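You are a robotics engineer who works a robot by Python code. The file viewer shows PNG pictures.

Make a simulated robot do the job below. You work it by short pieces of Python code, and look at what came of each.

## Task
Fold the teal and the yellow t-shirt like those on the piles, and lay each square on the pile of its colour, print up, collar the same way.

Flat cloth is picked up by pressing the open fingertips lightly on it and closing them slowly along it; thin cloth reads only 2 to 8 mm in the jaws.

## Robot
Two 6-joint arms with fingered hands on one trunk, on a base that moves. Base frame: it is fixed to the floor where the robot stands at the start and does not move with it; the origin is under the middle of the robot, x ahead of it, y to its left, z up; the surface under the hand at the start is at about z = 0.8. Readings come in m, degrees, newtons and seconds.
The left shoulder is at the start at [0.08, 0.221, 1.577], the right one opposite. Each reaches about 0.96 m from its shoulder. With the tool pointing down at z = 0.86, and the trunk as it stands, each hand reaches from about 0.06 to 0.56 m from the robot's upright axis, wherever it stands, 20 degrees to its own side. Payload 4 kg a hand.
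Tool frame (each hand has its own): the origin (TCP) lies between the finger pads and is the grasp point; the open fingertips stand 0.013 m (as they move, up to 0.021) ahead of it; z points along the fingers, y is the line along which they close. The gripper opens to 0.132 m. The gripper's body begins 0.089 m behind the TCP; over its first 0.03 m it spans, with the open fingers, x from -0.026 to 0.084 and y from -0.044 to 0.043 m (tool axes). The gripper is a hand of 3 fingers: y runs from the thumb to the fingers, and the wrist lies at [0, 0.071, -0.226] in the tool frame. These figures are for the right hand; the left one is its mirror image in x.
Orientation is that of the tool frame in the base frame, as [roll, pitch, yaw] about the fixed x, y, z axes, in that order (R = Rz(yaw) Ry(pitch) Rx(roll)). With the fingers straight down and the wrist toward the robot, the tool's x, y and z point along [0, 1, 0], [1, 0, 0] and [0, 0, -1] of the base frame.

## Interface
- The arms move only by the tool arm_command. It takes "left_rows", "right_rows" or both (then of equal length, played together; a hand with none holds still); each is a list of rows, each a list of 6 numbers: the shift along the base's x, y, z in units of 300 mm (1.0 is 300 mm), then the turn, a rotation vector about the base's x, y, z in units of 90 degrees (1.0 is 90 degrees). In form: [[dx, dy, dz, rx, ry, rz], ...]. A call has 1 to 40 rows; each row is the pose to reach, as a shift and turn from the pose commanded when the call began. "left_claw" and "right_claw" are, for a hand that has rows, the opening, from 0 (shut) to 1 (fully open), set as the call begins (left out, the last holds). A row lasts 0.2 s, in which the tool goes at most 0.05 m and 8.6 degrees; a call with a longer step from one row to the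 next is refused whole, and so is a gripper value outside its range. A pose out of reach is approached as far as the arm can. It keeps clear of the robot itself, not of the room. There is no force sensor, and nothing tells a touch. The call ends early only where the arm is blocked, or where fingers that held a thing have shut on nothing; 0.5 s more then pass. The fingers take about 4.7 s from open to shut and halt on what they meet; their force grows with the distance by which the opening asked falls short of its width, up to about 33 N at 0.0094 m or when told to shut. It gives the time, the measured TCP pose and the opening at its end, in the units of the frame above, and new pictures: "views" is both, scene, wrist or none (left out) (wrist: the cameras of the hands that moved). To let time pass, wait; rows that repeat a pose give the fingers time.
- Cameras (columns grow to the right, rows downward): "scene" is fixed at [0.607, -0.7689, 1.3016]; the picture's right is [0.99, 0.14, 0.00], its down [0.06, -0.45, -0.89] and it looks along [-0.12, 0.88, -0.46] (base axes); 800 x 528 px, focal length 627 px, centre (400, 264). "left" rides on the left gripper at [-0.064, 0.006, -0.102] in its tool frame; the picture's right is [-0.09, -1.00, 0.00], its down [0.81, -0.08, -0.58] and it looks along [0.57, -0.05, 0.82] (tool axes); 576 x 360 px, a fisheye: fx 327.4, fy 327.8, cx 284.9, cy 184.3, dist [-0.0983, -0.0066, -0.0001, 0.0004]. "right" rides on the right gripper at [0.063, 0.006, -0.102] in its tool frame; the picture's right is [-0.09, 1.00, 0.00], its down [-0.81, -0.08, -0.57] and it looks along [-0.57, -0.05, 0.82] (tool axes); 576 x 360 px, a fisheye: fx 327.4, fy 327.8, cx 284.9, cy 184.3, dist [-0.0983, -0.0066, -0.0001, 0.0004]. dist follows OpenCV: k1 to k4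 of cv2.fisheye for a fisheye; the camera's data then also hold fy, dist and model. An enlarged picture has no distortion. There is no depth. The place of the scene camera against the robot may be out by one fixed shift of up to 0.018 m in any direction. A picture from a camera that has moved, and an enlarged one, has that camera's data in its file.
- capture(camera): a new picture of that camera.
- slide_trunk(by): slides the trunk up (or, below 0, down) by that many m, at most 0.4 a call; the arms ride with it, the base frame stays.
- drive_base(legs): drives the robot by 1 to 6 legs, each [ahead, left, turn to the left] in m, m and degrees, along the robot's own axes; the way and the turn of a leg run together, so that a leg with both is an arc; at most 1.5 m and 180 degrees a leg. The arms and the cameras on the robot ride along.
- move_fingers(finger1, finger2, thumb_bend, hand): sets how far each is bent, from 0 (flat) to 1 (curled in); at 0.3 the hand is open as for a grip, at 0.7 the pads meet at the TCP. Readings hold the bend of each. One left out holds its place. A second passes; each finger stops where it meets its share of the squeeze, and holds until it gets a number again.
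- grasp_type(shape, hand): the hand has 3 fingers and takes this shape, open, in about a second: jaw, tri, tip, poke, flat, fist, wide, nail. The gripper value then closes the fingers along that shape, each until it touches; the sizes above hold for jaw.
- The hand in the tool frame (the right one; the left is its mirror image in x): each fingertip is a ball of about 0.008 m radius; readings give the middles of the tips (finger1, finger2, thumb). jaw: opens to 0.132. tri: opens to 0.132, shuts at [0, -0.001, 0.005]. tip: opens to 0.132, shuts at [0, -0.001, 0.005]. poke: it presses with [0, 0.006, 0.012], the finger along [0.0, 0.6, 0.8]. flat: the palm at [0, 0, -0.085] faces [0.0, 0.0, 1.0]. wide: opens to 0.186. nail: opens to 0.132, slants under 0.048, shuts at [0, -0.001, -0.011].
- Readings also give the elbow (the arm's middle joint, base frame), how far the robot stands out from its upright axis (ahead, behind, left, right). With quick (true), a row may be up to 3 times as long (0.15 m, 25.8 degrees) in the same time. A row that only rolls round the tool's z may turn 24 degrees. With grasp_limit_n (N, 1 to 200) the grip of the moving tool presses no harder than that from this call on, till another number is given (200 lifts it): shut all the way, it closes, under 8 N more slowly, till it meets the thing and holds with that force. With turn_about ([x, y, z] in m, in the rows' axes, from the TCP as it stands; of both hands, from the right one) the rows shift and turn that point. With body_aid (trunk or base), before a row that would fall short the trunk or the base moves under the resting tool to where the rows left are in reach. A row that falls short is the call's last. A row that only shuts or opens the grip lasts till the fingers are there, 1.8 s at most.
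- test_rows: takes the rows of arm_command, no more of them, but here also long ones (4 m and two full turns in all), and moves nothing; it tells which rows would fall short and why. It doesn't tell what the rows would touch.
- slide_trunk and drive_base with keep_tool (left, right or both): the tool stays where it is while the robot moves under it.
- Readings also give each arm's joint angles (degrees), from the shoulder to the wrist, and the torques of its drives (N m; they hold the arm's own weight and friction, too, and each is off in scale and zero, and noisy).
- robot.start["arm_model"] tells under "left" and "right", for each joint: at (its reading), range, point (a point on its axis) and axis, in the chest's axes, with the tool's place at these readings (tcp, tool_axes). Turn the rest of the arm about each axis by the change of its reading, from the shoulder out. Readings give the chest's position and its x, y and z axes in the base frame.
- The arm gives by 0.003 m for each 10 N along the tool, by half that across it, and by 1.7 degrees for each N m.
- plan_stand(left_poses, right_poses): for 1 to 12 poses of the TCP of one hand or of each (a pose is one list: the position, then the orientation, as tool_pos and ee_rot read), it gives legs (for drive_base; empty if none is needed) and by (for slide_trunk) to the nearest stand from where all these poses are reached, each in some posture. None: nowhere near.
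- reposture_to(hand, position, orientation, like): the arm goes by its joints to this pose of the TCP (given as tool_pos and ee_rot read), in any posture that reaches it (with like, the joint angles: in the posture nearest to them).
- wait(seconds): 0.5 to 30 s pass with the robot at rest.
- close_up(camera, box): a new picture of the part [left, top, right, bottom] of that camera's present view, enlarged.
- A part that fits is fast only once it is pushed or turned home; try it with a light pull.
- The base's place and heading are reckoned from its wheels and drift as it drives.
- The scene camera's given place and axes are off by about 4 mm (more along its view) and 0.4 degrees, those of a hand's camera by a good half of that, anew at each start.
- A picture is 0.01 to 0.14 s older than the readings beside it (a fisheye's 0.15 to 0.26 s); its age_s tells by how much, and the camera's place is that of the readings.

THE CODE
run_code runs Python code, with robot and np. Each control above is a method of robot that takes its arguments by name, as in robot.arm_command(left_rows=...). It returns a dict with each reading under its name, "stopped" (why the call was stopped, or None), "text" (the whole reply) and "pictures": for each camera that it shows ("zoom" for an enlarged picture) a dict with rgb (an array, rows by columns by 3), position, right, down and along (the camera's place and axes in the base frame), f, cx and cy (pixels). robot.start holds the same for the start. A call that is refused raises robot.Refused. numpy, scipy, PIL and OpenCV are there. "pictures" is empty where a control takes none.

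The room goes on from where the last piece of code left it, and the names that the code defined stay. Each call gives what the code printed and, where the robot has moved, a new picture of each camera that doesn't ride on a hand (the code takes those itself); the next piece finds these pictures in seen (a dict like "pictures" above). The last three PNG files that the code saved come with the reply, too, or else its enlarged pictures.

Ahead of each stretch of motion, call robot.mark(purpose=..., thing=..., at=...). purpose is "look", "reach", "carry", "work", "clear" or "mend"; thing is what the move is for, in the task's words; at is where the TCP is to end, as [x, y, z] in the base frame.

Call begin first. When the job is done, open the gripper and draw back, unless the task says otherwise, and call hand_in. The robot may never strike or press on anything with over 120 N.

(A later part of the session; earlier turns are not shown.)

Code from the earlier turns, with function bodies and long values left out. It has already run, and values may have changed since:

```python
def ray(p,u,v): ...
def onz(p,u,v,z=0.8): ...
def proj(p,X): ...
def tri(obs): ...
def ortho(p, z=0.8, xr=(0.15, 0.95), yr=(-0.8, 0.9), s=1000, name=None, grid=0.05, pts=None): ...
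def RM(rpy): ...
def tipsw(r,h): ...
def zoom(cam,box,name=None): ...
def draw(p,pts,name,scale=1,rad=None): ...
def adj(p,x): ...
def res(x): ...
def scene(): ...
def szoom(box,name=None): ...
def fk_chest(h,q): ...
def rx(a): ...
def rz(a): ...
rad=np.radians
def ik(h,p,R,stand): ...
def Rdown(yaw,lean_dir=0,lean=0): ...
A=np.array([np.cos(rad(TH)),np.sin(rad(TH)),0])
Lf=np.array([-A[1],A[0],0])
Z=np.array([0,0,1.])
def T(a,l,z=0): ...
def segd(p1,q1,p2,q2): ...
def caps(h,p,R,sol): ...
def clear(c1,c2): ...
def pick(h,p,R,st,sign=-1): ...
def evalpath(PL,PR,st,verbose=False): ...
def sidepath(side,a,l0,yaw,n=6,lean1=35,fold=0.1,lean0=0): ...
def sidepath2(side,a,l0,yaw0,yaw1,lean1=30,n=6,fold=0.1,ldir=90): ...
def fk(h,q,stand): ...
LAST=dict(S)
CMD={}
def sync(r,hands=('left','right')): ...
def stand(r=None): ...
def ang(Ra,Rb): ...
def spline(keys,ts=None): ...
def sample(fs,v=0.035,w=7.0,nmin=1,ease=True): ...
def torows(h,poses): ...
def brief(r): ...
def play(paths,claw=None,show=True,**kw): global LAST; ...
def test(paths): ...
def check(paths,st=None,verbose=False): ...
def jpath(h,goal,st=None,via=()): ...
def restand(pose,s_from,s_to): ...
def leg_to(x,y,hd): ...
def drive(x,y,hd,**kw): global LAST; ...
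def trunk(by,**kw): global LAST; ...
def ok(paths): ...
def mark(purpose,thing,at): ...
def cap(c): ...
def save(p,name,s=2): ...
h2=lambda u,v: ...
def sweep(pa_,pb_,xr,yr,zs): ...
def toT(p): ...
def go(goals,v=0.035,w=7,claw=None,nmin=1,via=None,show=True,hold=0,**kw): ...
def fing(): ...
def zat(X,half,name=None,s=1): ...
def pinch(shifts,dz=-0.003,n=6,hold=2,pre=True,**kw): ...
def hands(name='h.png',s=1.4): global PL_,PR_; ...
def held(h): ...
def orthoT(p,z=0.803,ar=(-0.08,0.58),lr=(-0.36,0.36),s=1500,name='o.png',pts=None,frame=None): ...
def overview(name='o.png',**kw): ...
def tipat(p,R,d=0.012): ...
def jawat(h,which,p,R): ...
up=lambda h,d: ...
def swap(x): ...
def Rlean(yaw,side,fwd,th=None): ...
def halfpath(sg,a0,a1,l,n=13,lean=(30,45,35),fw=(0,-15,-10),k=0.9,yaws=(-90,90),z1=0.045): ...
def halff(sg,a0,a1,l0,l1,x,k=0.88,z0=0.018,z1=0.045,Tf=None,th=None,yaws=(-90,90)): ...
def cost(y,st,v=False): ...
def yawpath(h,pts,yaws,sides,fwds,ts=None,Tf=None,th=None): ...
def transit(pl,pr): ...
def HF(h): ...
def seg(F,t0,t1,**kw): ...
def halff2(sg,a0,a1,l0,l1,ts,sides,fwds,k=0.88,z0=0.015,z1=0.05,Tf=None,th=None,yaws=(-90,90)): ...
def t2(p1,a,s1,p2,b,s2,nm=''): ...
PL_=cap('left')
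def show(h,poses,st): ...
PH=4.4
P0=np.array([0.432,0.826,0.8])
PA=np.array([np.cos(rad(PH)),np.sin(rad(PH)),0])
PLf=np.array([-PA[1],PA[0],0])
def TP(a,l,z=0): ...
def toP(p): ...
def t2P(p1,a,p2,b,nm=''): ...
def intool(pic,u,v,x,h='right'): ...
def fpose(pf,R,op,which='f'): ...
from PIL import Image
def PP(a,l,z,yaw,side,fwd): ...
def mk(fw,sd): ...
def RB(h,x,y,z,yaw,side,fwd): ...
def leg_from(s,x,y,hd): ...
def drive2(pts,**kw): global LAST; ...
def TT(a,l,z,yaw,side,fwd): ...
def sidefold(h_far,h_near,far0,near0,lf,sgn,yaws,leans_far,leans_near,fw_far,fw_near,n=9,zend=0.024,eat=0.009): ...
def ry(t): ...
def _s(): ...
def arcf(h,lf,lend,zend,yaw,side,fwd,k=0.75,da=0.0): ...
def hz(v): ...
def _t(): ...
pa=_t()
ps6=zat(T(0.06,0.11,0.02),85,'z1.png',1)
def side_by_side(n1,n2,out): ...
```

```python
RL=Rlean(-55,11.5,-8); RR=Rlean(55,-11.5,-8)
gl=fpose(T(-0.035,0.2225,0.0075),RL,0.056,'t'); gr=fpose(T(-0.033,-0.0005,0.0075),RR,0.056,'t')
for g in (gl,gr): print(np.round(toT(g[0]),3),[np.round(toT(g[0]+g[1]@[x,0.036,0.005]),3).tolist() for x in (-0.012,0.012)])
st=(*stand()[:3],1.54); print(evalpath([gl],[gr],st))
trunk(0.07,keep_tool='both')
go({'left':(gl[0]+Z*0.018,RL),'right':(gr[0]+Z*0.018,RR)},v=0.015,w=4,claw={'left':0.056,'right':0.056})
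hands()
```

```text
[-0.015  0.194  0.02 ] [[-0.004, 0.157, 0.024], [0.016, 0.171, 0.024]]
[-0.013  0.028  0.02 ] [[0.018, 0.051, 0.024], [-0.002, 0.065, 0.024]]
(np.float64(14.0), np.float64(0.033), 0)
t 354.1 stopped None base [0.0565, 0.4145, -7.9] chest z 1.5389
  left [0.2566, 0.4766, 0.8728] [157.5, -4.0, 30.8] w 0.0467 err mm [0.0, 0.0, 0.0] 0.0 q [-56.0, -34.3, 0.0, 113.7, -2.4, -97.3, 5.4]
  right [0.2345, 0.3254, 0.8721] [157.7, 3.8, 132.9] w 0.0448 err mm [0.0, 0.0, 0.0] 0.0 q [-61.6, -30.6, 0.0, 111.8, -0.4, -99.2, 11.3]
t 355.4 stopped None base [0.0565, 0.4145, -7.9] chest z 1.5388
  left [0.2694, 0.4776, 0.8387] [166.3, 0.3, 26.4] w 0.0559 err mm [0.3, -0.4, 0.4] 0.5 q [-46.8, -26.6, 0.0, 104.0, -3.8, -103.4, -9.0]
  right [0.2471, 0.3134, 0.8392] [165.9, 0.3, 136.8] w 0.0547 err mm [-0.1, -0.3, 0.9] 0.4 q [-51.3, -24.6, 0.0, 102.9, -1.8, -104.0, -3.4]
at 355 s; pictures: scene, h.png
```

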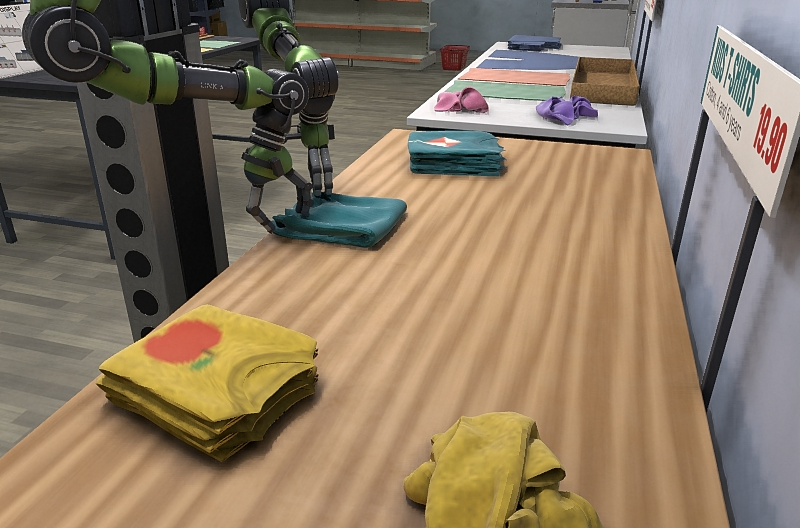

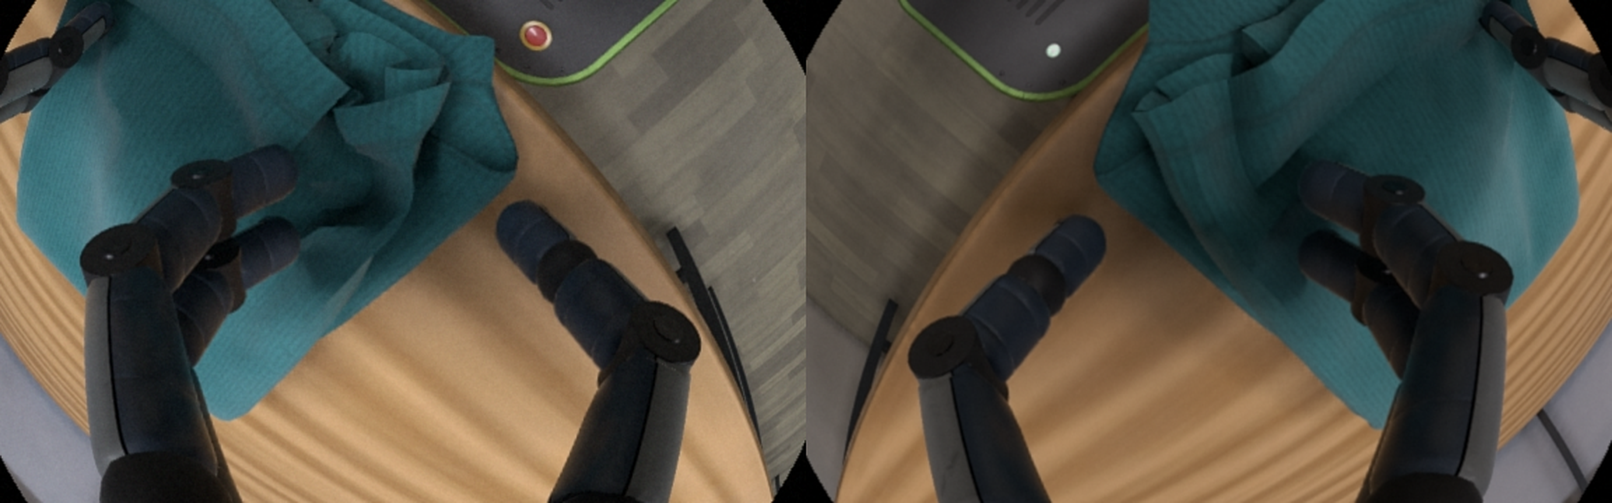

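```python
go({'left':(gl[0]-Z*0.0005,RL),'right':(gr[0]-Z*0.0005,RR)},v=0.012,show=False)
print([np.round(toT(x),4) for h in ('left','right') for x in tipsw(LAST,h)])
def closing(sh,dz,n,hold=2,nz=None):
    pa={}
    for h,s in sh.items():
        p,R=CMD[h]; pa[h]=[(p+np.array(s)*min(i/n,1)+Z*dz*min(i/(nz or n),1),R) for i in range(1,n+hold+1)]
    return play(pa,claw={h:0 for h in sh})
closing({'left':hz(RL[:,1])*0.016,'right':hz(RR[:,1])*0.016},-0.004,10,nz=6)
print(held('left'),held('right'),LAST['left_bend'],LAST['right_bend']); hands(); ps6=zat(T(0.06,0.11,0.02),85,'z1.png',1)
```

```text
[array([-0.0045,  0.1578,  0.025 ]), array([0.0155, 0.1718, 0.0262]), array([-0.0347,  0.222 ,  0.0109]), array([-0.0022,  0.0649,  0.0264]), array([0.0166, 0.0508, 0.0264]), array([-0.0324,  0.0003,  0.0107])]
t 359.2 stopped None base [0.0565, 0.4144, -7.9] chest z 1.5388
  left [0.2769, 0.4626, 0.8189] [166.1, 0.2, 26.4] w 0.003 err mm [0.6, -1.1, 3.1] 0.4 q [-47.5, -23.4, 0.0, 98.5, -3.5, -100.9, -8.1]
  right [0.2592, 0.3264, 0.8188] [165.5, 0.4, 136.9] w 0.0053 err mm [1.1, 1.1, 3.0] 0.7 q [-51.6, -21.2, 0.0, 97.1, -1.7, -101.2, -3.0]
0.0198 0.0207 [0.69, 0.7, 0.69] [0.69, 0.68, 0.69]
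at 359 s; pictures: scene, h.png, z1.png
```

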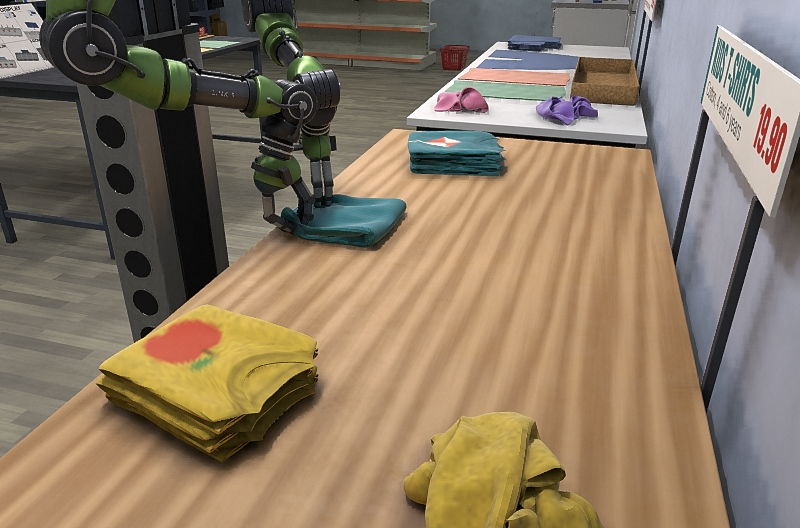

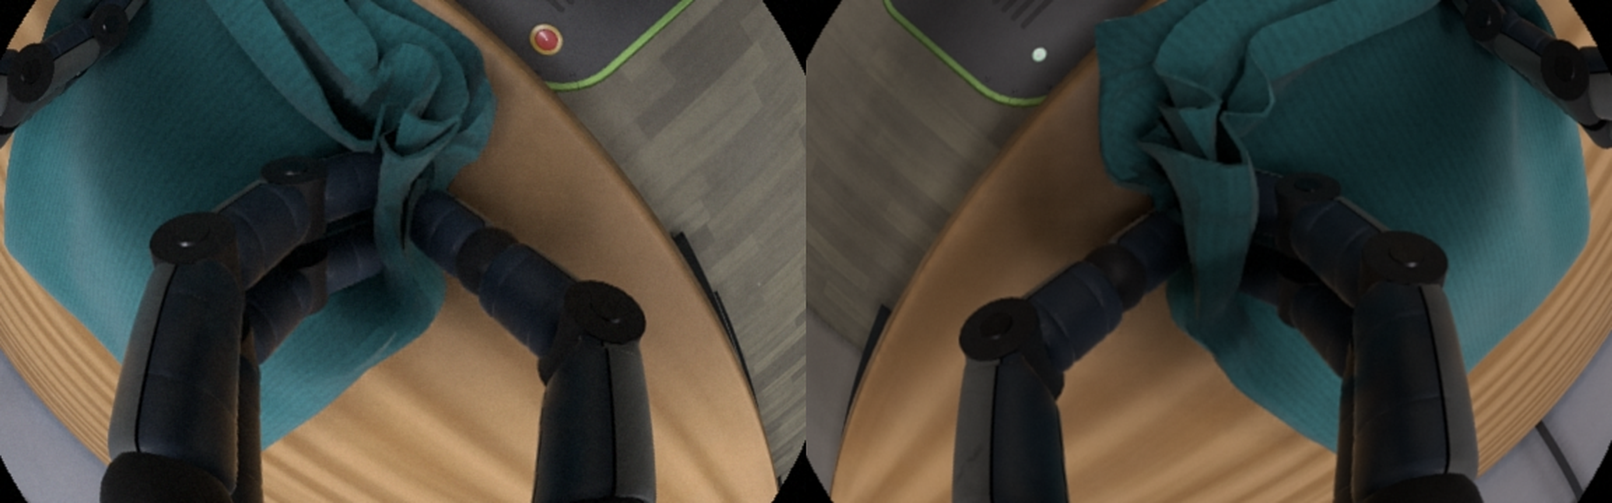

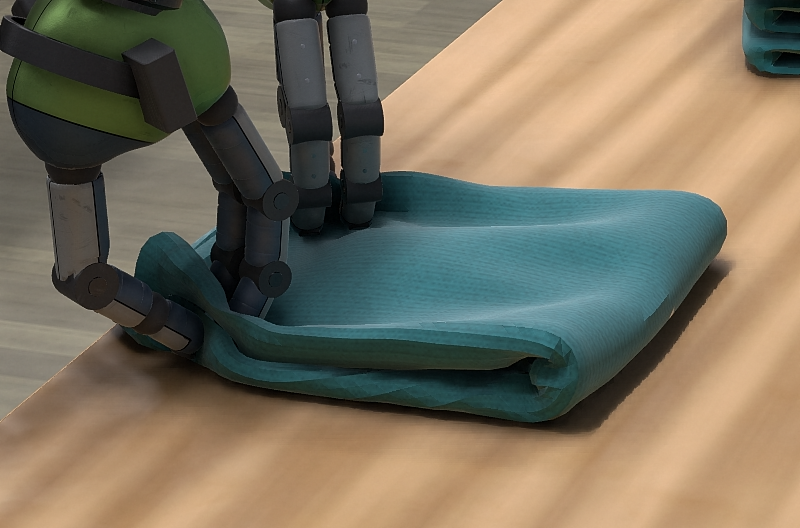

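```python
def _t():
    fs={}
    for h,s in (('left',1),('right',-1)):
        p,R=CMD[h]
        fs[h]=yawpath(h,[p,p+Z*0.03+A*0.004,p+Z*0.075+A*0.022],s*np.array([-55,-52,-42]),s*np.array([11.5,17,27]),[-8,-14,-23])
    return sample(fs,0.02,6)
pa=_t(); print(len(pa['left']),check(pa)); assert ok(pa)
mark('carry','teal t-shirt: to the teal pile',TP(0.19,-0.08,0.09))
play(pa); print(held('left'),held('right'),[np.round(toT(CMD[h][0]),3) for h in CMD])
hands(); ps6=zat(T(0.06,0.11,0.04),95,'z1.png',1)
```

```text
6 (np.float64(14.9), np.float64(0.019), np.float64(5.0))
t 361.2 stopped None base [0.0564, 0.4145, -7.9] chest z 1.5388
  left [0.2981, 0.4606, 0.8922] [145.0, 4.3, 38.0] w 0.003 err mm [0.0, 0.1, 1.4] 0.4 q [-34.5, -36.5, 0.0, 116.3, 3.5, -85.4, -10.3]
  right [0.2799, 0.3223, 0.8922] [144.8, -4.2, 125.0] w 0.0053 err mm [-0.0, 0.2, 1.4] 0.2 q [-42.1, -34.5, 0.0, 115.4, 4.1, -85.8, -1.5]
0.0183 0.0208 [array([0.016, 0.181, 0.091]), array([0.018, 0.041, 0.091])]
at 361 s; pictures: scene, h.png, z1.png
```

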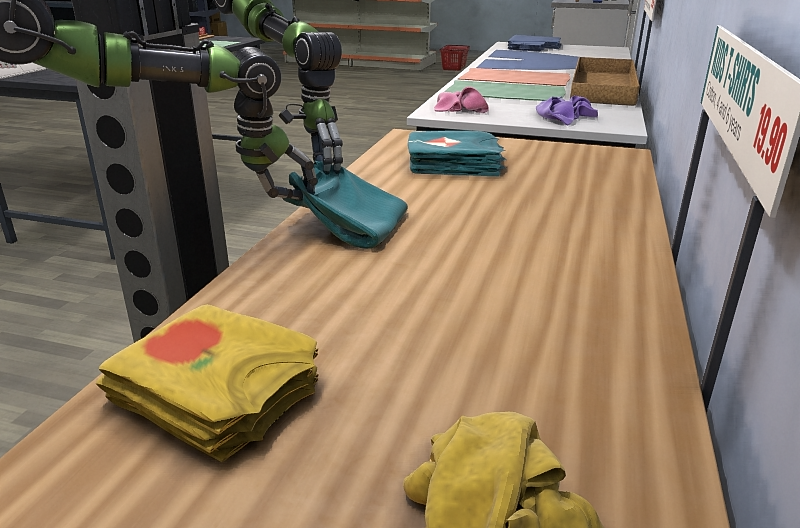

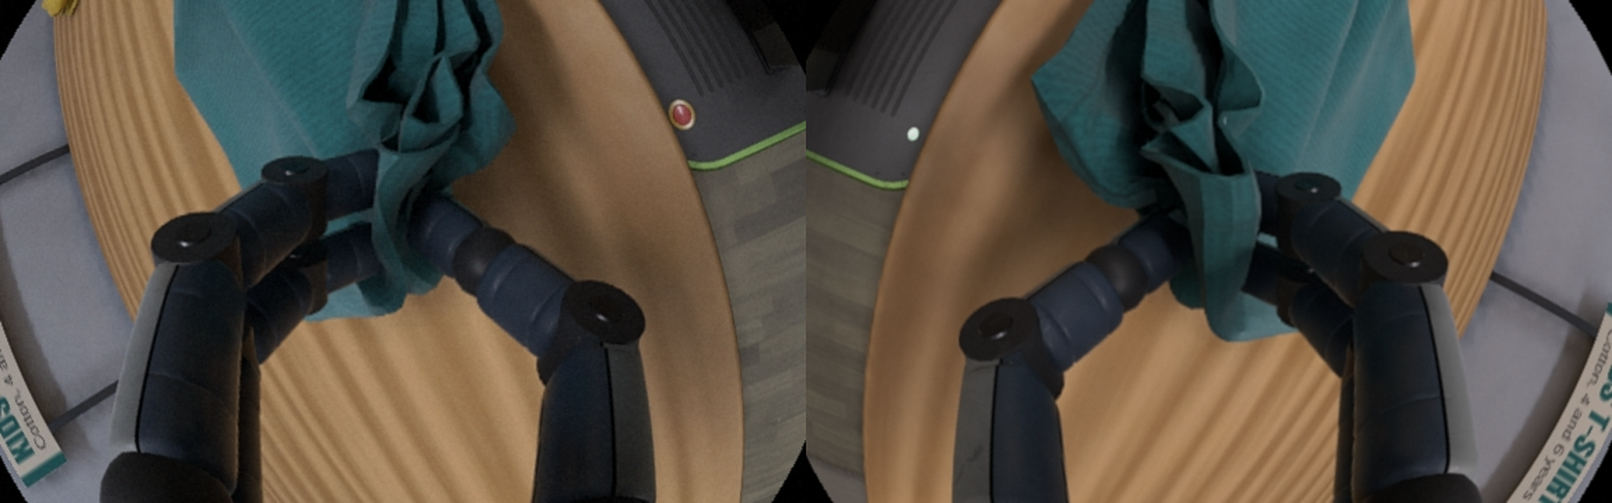

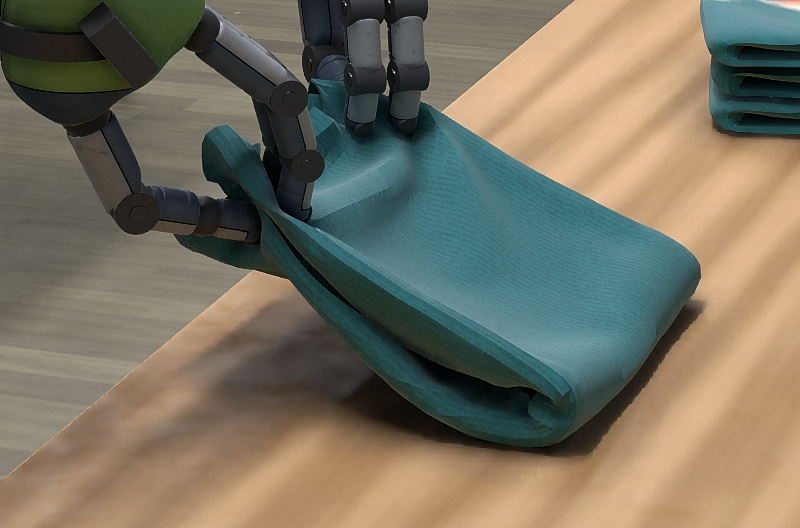

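```python
def _t(zt=0.305,at=0.185):
    fs={}
    for h,s in (('left',1),('right',-1)):
        p,R=CMD[h]; l=toT(p)[1]
        fs[h]=yawpath(h,[p,T(0.09,l,0.175),T(0.155,l,0.24),T(at,l,zt)],s*np.array([-42,-22,-6,0]),s*np.array([27,32,33,32]),[-23,-36,-46,-50],ts=[0,0.4,0.75,1])
    return sample(fs,0.03,7)
pa=_t(); print(len(pa['left']),check(pa)); assert ok(pa)
play(pa); print(held('left'),held('right'))
hands(); ps6=zat(T(0.17,0.11,0.2),130,'z1.png',1)
```

```text
11 (np.float64(10.4), np.float64(0.067), np.float64(5.6))
t 364.4 stopped None base [0.0564, 0.4145, -7.9] chest z 1.5388
  left [0.4656, 0.4365, 1.1057] [125.1, 27.5, 66.8] w 0.003 err mm [0.5, 0.3, 0.7] 0.4 q [-5.4, -25.3, 0.0, 136.6, 29.3, -98.4, 1.4]
  right [0.4452, 0.2978, 1.1058] [125.1, -27.3, 96.2] w 0.0053 err mm [0.3, -0.2, 0.8] 0.3 q [-11.7, -25.4, 0.0, 136.7, 27.1, -95.2, 7.6]
0.0173 0.0197
at 365 s; pictures: scene, h.png, z1.png
```

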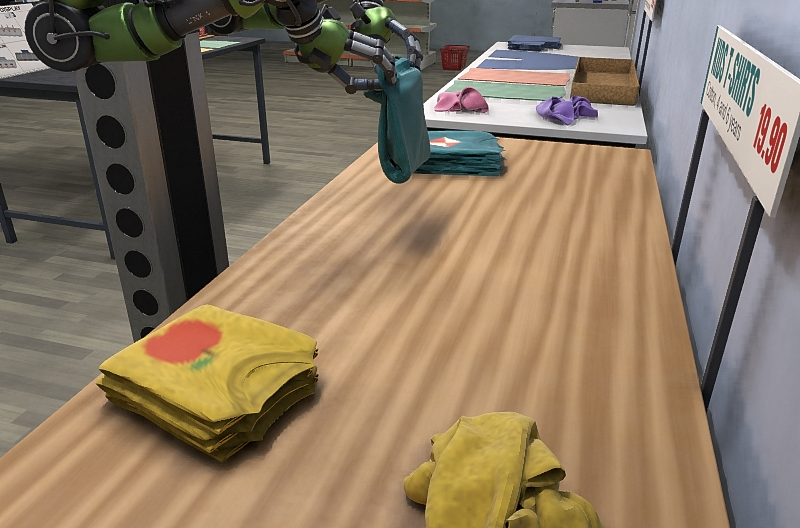

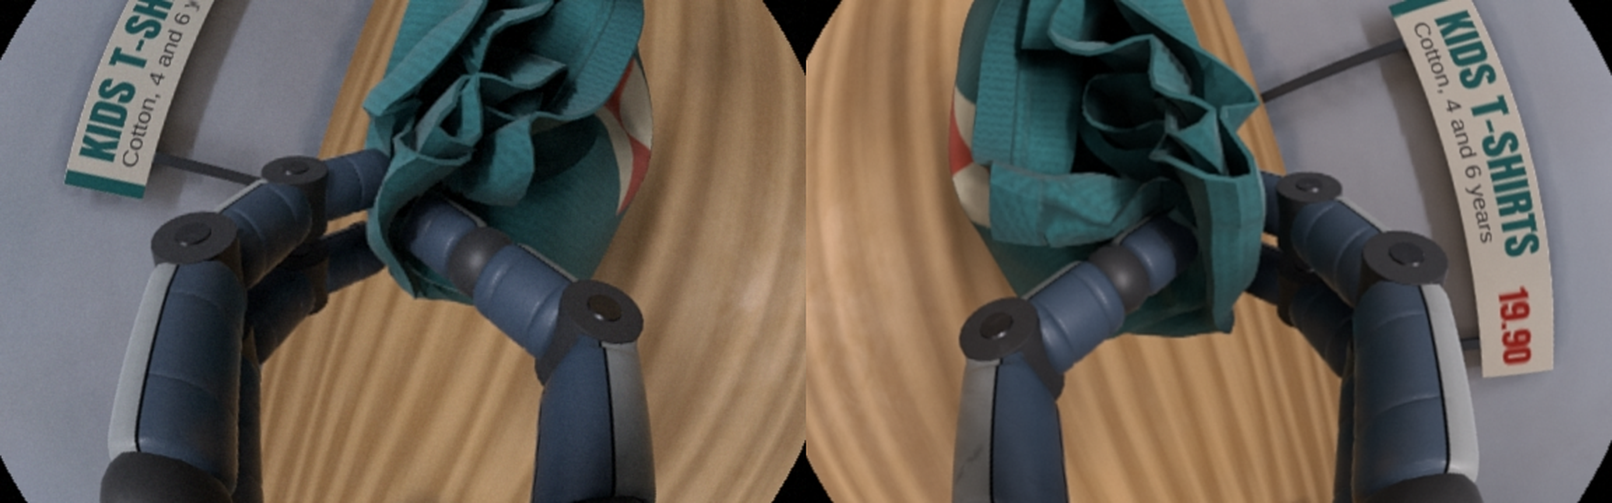

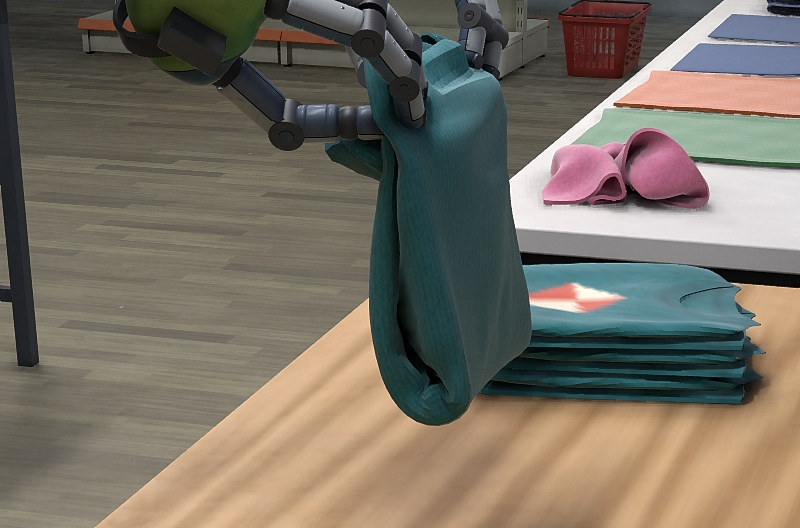

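```python
tg=TP(-0.345,-0.027,0)
drive2([(tg[0],tg[1],PH)])
print(held('left'),held('right'),[np.round(toP(CMD[h][0]),3) for h in CMD])
hands(); ps6=zat(TP(0.1,-0.02,0.12),90,'z1.png',1)
```

```text
legs [[0.023, 0.36, 12.3]]
t 368.7 stopped None base [0.0896, 0.7712, 4.4] chest z 1.5389
  left [0.4822, 0.8823, 1.1051] [125.1, 27.5, 79.2] w 0.003 err mm [0.0, 0.0, 0.0] 0.0 q [-5.5, -25.4, 0.0, 136.5, 29.3, -98.3, 1.4]
  right [0.4923, 0.7428, 1.1056] [125.1, -27.3, 108.6] w 0.0053 err mm [0.0, 0.0, 0.0] 0.0 q [-11.7, -25.4, 0.0, 136.7, 27.1, -95.1, 7.6]
0.017 0.0204 [array([0.054, 0.052, 0.305]), array([ 0.054, -0.088,  0.306])]
at 369 s; pictures: scene, h.png, z1.png
```

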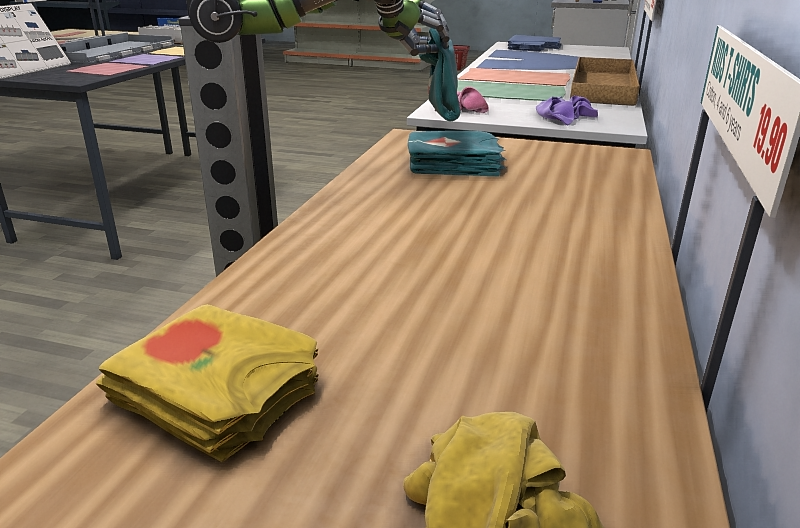

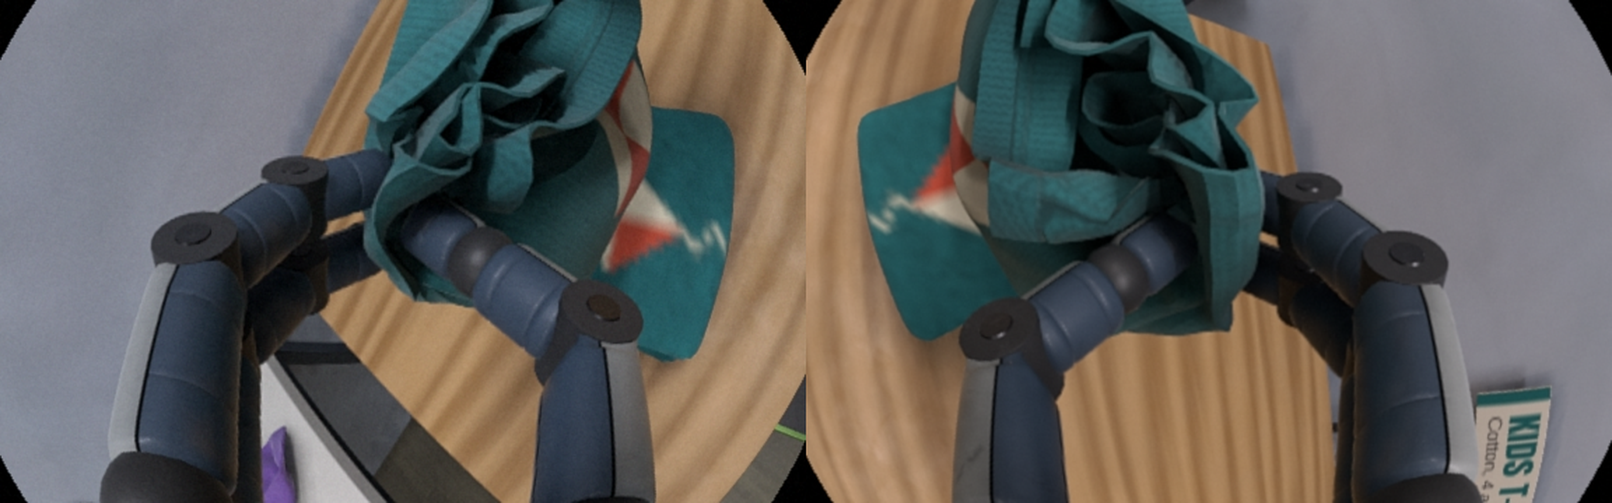

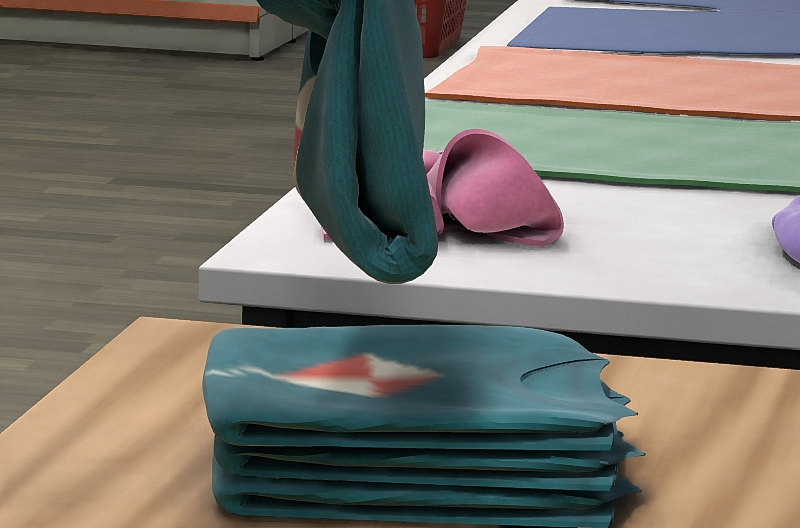

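```python
orthoT(PL_,z=0.858,ar=(-0.06,0.14),lr=(-0.17,0.13),s=2400,name='o1.png',frame=(P0,PA,PLf))
orthoT(PR_,z=0.858,ar=(-0.06,0.14),lr=(-0.17,0.13),s=2400,name='o2.png',frame=(P0,PA,PLf))
side_by_side('o1.png','o2.png','oo.png')
t2P(PL_,(725/1.4,252/1.4),PR_,((871-806)/1.4,222/1.4),'tail')
t2P(PL_,(682/1.4,229/1.4),PR_,((912-806)/1.4,205/1.4),'kite bottom')
for nm,uv in (('fold R',(203,395)),('far R',(612,422)),('neck R',(637,412)),('neck L',(610,360)),('fold L',(212,335))):
    print(nm,np.round(toP(onz(ps6,*uv,0.856)),3))
print(np.round(toP(PL_['position']),3),np.round(toP(PR_['position']),3))
```

```text
tail [-0.015 -0.005  0.031] [0.0004 0.0004]
kite bottom [ 0.024 -0.008  0.054] [0.0016 0.0016]
fold R [-0.011 -0.066  0.056]
far R [ 0.216 -0.1    0.056]
neck R [ 0.231 -0.08   0.056]
neck L [0.224 0.024 0.056]
fold L [-0.012  0.061  0.056]
[-0.03   0.048  0.391] [-0.031 -0.081  0.391]
at 369 s; pictures: o1.png, o2.png, oo.png
```

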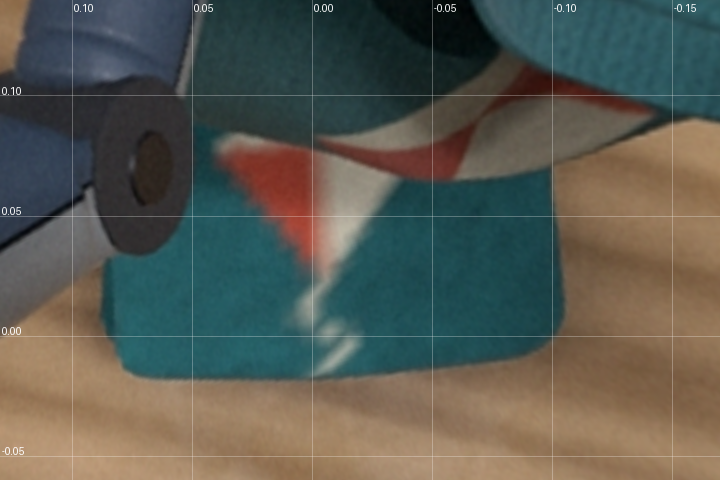

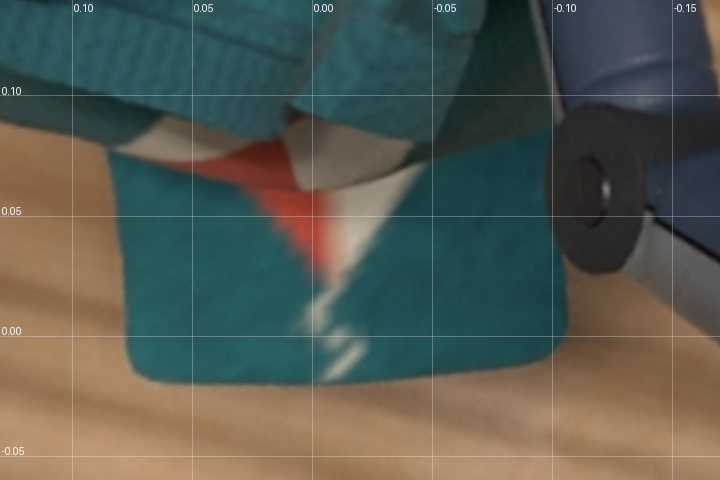

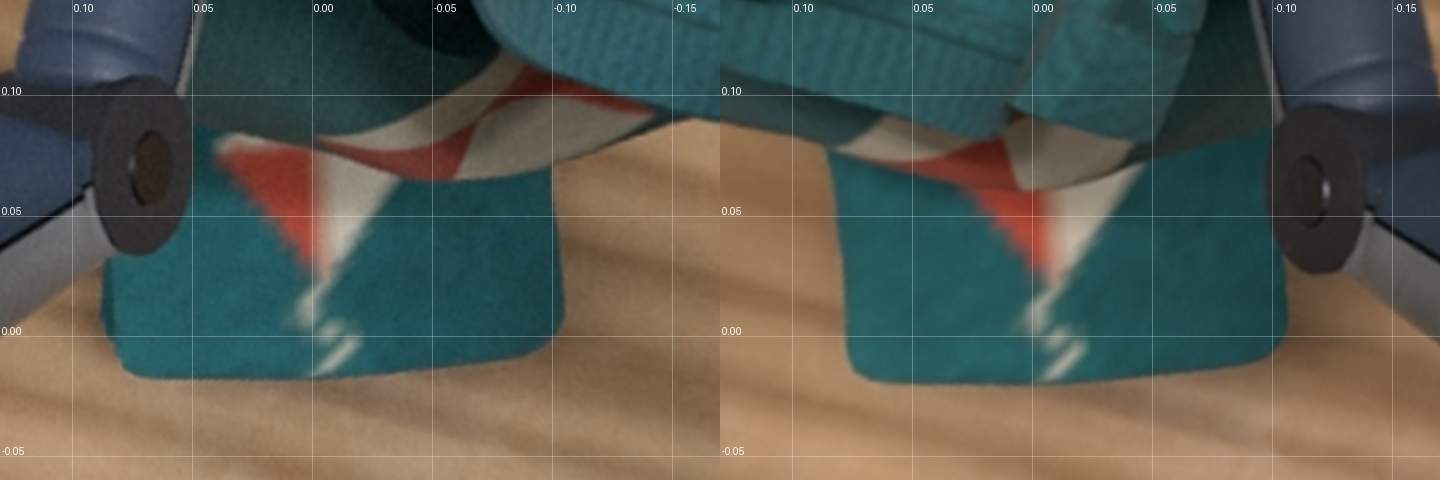

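```python
Q0=TP(-0.016,-0.011,0); QH=PH+3.3; QA=np.array([np.cos(rad(QH)),np.sin(rad(QH)),0]); QL=np.array([-QA[1],QA[0],0])
def QP(a,l,z=0): return Q0+QA*a+QL*l+Z*z
def toQ(p): d=np.array(p)-Q0; return np.array([d@QA,d@QL,d[2]])
def _t(a0=-0.025):
    fs={}
    for h,s in (('left',1),('right',-1)):
        pts=[CMD[h][0]]+[QP(a,s*0.0705,z) for a,z in ((a0+0.025,0.272),(a0,0.238),(0.03,0.208),(0.095,0.168),(0.15,0.122),(0.178,0.094))]
        fs[h]=yawpath(h,pts,s*np.array([0,0,0,8,24,40,48])+np.array([-3.3,-1,0,0,0,0,0]),s*np.array([32,30,28,30,32,30,28]),[-50,-50,-48,-45,-36,-24,-16],ts=[0,0.2,0.32,0.48,0.68,0.87,1],th=QH)
    return sample(fs,0.025,6)
pa=_t(); print(len(pa['left']),check(pa),ok(pa))
```

```text
18 (np.float64(6.9), np.float64(0.055), np.float64(7.3)) True
at 369 s; pictures: scene
```

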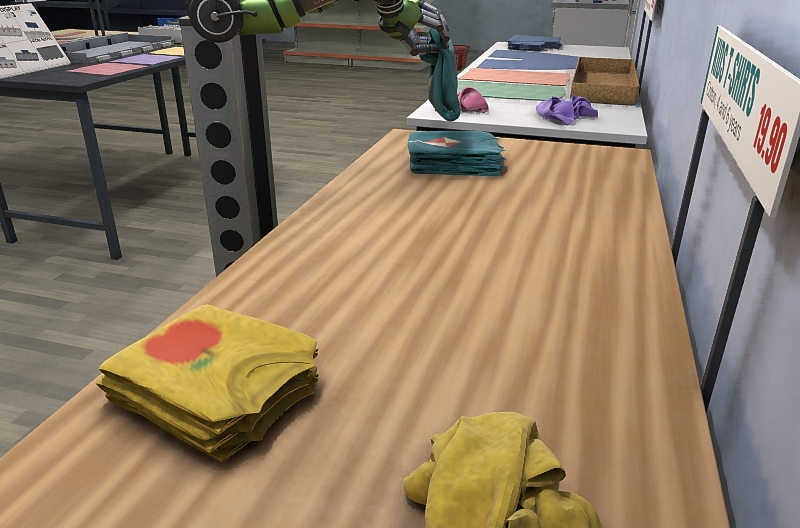

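```python
mark('carry','teal t-shirt: lay it on the teal pile',pa['right'][-1][0])
rest={h:pa[h][-3:] for h in pa}
play({h:pa[h][:-3] for h in pa}); print(held('left'),held('right'),[np.round(toQ(CMD[h][0]),3) for h in CMD])
hands(); ps6=zat(TP(0.1,-0.02,0.08),75,'z1.png',1)
```

```text
t 372.4 stopped None base [0.0896, 0.7712, 4.4] chest z 1.5388
  left [0.5499, 0.9018, 0.9274] [178.6, 39.5, 135.4] w 0.0027 err mm [-0.7, -1.2, 0.3] 0.2 q [4.2, -4.8, 0.0, 91.3, 51.4, -99.6, 25.2]
  right [0.5691, 0.7621, 0.9272] [178.6, -39.5, 59.8] w 0.0053 err mm [-0.4, -1.2, 0.1] 0.1 q [-2.9, -1.1, 0.0, 87.4, 51.5, -98.6, 25.7]
0.0155 0.0205 [array([0.144, 0.07 , 0.127]), array([ 0.144, -0.071,  0.127])]
at 373 s; pictures: scene, h.png, z1.png
```

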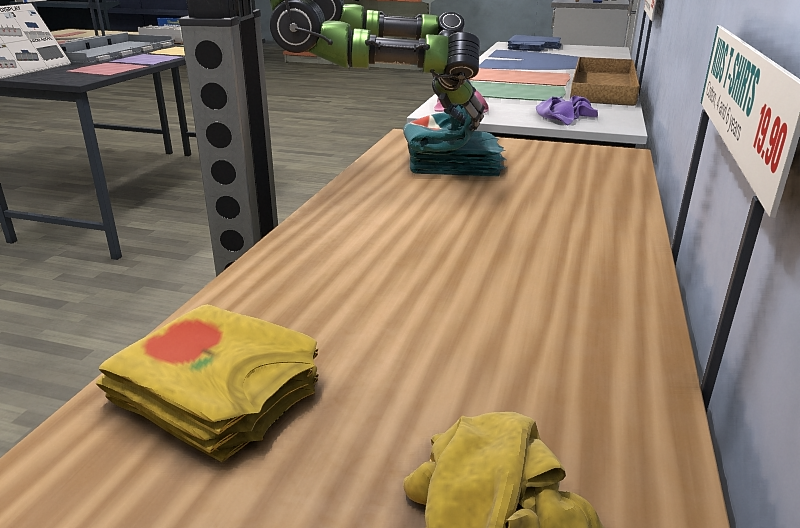

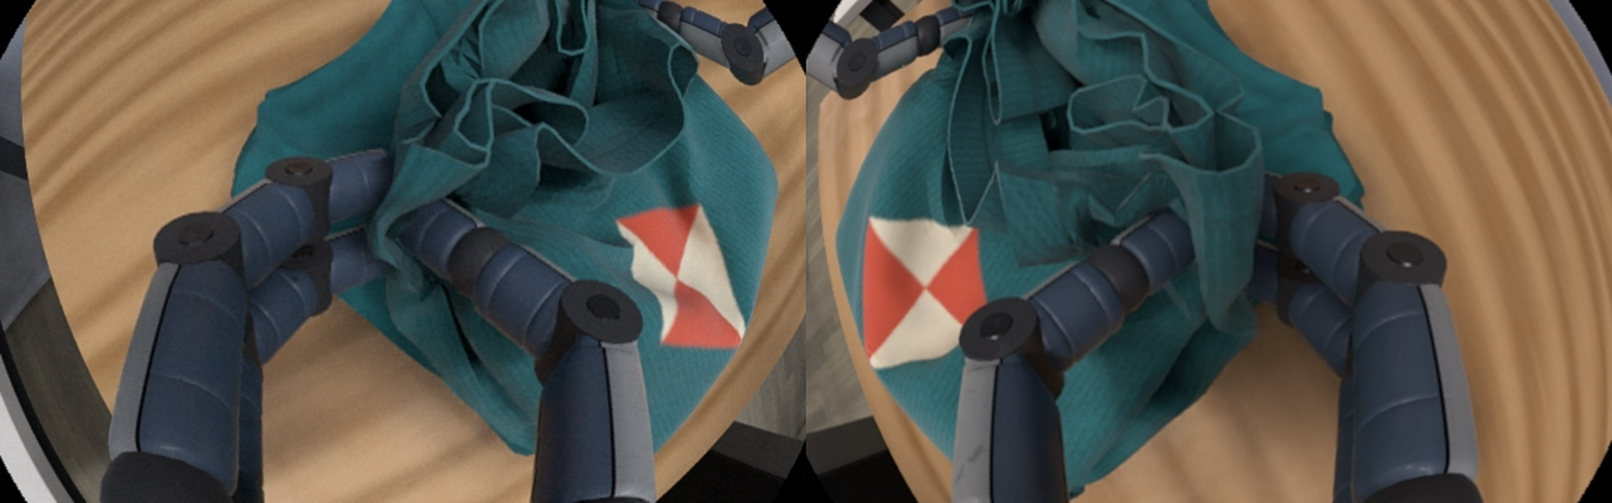

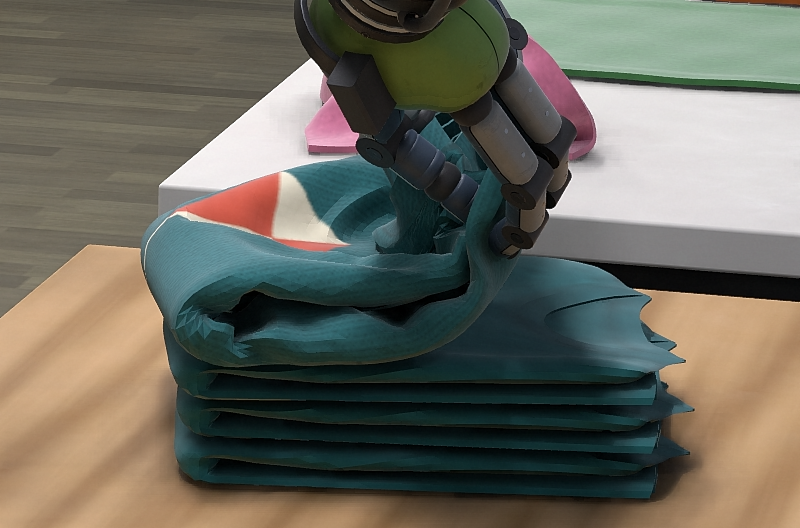

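```python
def QQ(a,l,z,yaw,side,fwd): return (QP(a,l,z),Rlean(yaw,side,fwd,th=QH))
def _t():
    fs={}
    for h,s in (('left',1),('right',-1)):
        pts=[CMD[h][0]]+[QP(a,s*l,z) for a,l,z in ((0.168,0.072,0.106),(0.183,0.074,0.092))]
        fs[h]=yawpath(h,pts,s*np.array([38,47,52]),s*np.array([30,35,40]),[-26,-14,-6],th=QH)
    return sample(fs,0.015,5)
pa=_t(); print(len(pa['left']),check(pa)); assert ok(pa)
play(pa); print(held('left'),held('right'))
hands(); ps6=zat(TP(0.1,-0.02,0.08),75,'z1.png',1)
```

```text
7 (np.float64(7.7), np.float64(0.071), np.float64(9.4))
t 375.3 stopped None base [0.0896, 0.7712, 4.4] chest z 1.5388
  left [0.5879, 0.9105, 0.8919] [-149.6, 27.9, 157.4] w 0.0027 err mm [-0.4, -1.2, -0.1] 0.2 q [8.9, 15.8, 0.0, 53.8, 63.4, -107.3, 32.0]
  right [0.6081, 0.7638, 0.8918] [-149.6, -28.1, 38.1] w 0.0053 err mm [-0.1, -1.2, -0.2] 0.2 q [1.7, 21.1, 0.0, 45.7, 63.1, -105.3, 29.4]
0.0155 0.02
at 375 s; pictures: scene, h.png, z1.png
```

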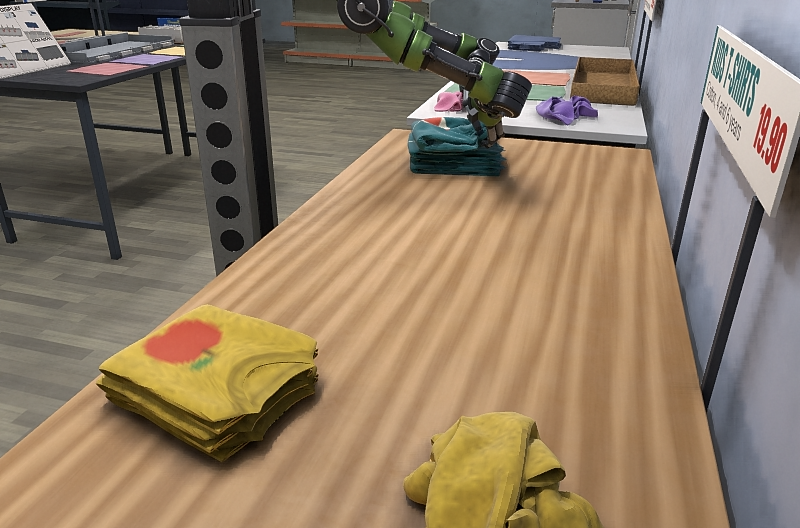

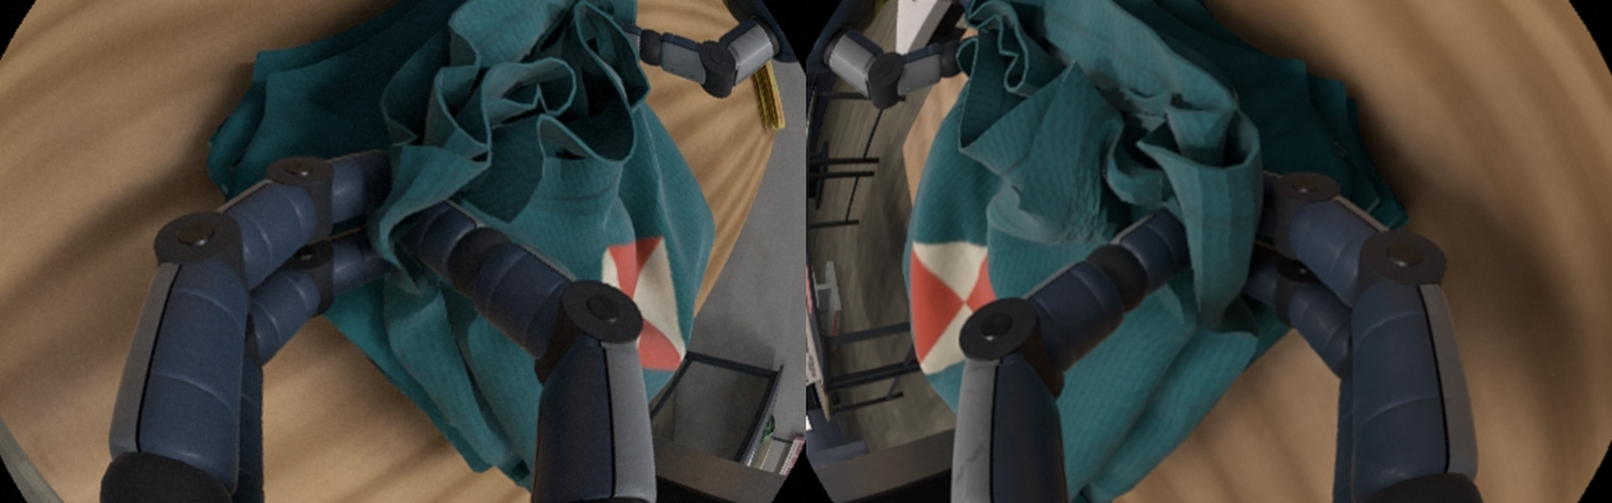

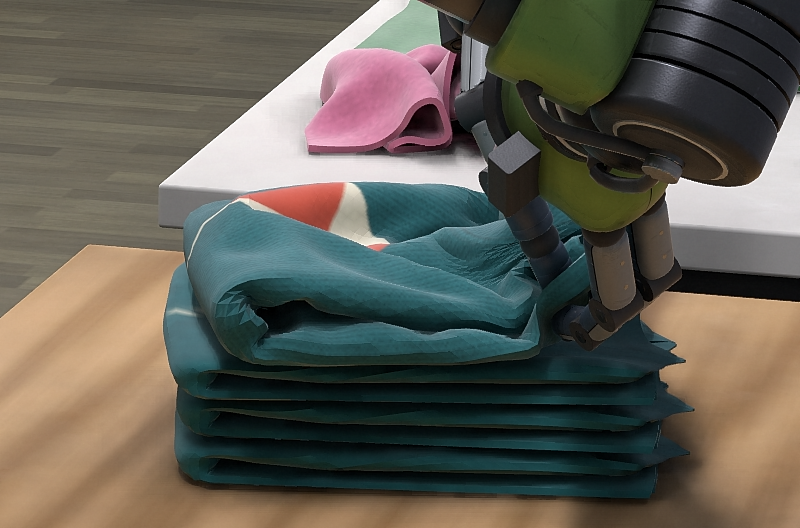

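```python
def _t():
    pa={}
    for h,s in (('left',1),('right',-1)):
        p,R=CMD[h]
        f=yawpath(h,[p,QP(0.197,s*0.09,0.093),QP(0.215,s*0.115,0.094),QP(0.222,s*0.135,0.12),QP(0.20,s*0.13,0.17)],s*np.array([52,52,54,60,72]),s*np.array([40,39,37,32,24]),[-6,-6,-8,-12,-16],ts=[0,0.25,0.5,0.72,1],th=QH)
        pa[h]=[(p+Z*0.001,R)]*3+[f(x) for x in (0.08,0.17,0.25,0.33,0.42,0.5,0.6,0.72,0.85,0.95,1)]
    return pa
pa=_t(); print(len(pa['left']),check(pa)); assert ok(pa)
mark('clear','teal t-shirt',pa['right'][-1][0])
play(pa,claw={'left':0.026,'right':0.026})
hands(); ps6=zat(TP(0.1,-0.02,0.08),75,'z1.png',1)
```

```text
14 (np.float64(7.2), np.float64(0.078), np.float64(12.2))
t 378.9 stopped None base [0.0896, 0.7712, 4.4] chest z 1.5388
  left [0.5976, 0.9687, 0.9705] [-161.0, 22.3, 173.5] w 0.0255 err mm [-0.1, -0.7, 0.5] 0.1 q [12.5, 3.9, 0.0, 89.1, 61.6, -100.8, 62.0]
  right [0.6326, 0.7103, 0.97] [-161.1, -22.3, 22.0] w 0.0255 err mm [0.1, -1.5, -0.0] 0.1 q [5.0, 7.6, 0.0, 84.6, 61.4, -99.4, 61.7]
at 379 s; pictures: scene, h.png, z1.png
```

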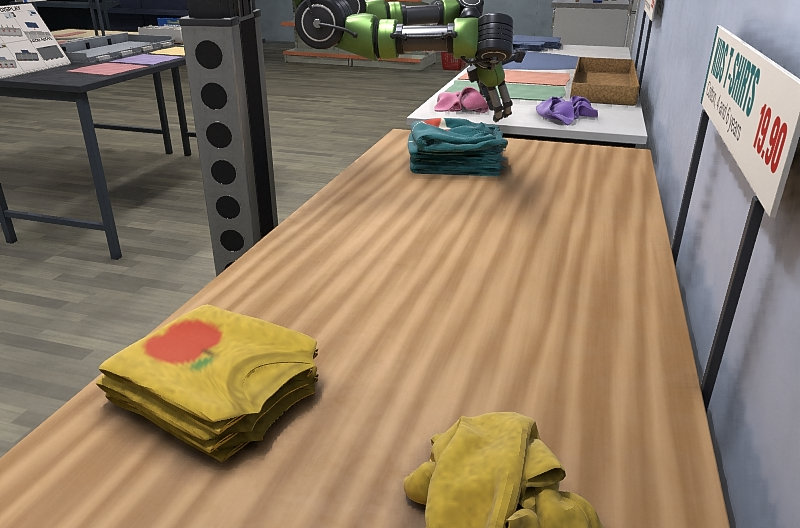

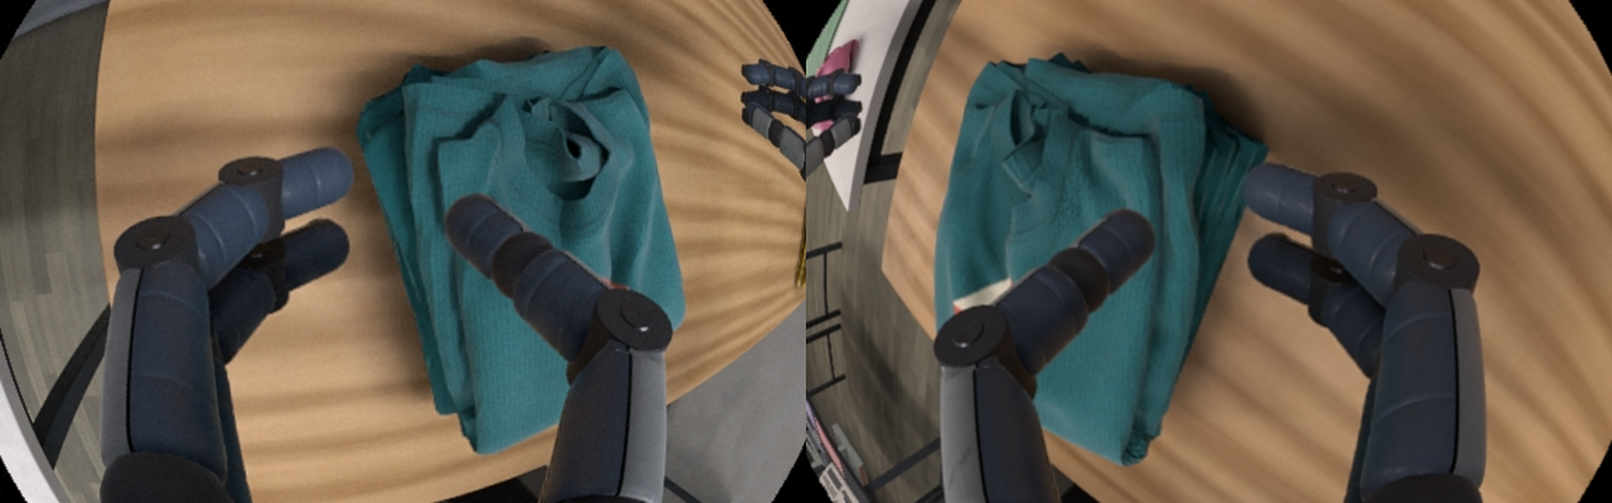

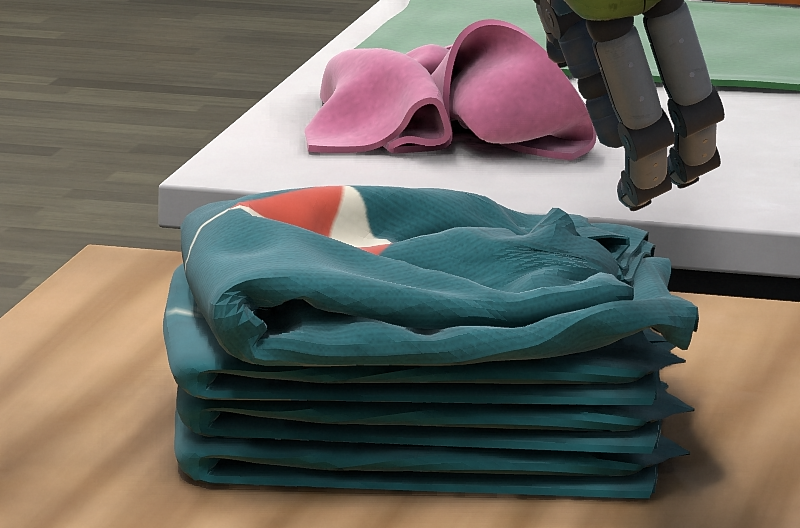

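```python
zl15=zoom('left',[240,15,500,275],'z2.png'); zr15=zoom('right',[80,15,340,275],'z3.png')
side_by_side('z2.png','z3.png','zz.png')
orthoT(PL_,z=0.888,ar=(-0.03,0.28),lr=(-0.14,0.14),s=2400,name='o1.png',frame=(Q0,QA,QL))
orthoT(PR_,z=0.888,ar=(-0.03,0.28),lr=(-0.14,0.14),s=2400,name='o2.png',frame=(Q0,QA,QL))
side_by_side('o1.png','o2.png','oo.png')
ps7=zat(TP(0.17,-0.02,0.09),36,'z1.png',1)
```

```text
at 379 s; pictures: o2.png, oo.png, z1.png
```

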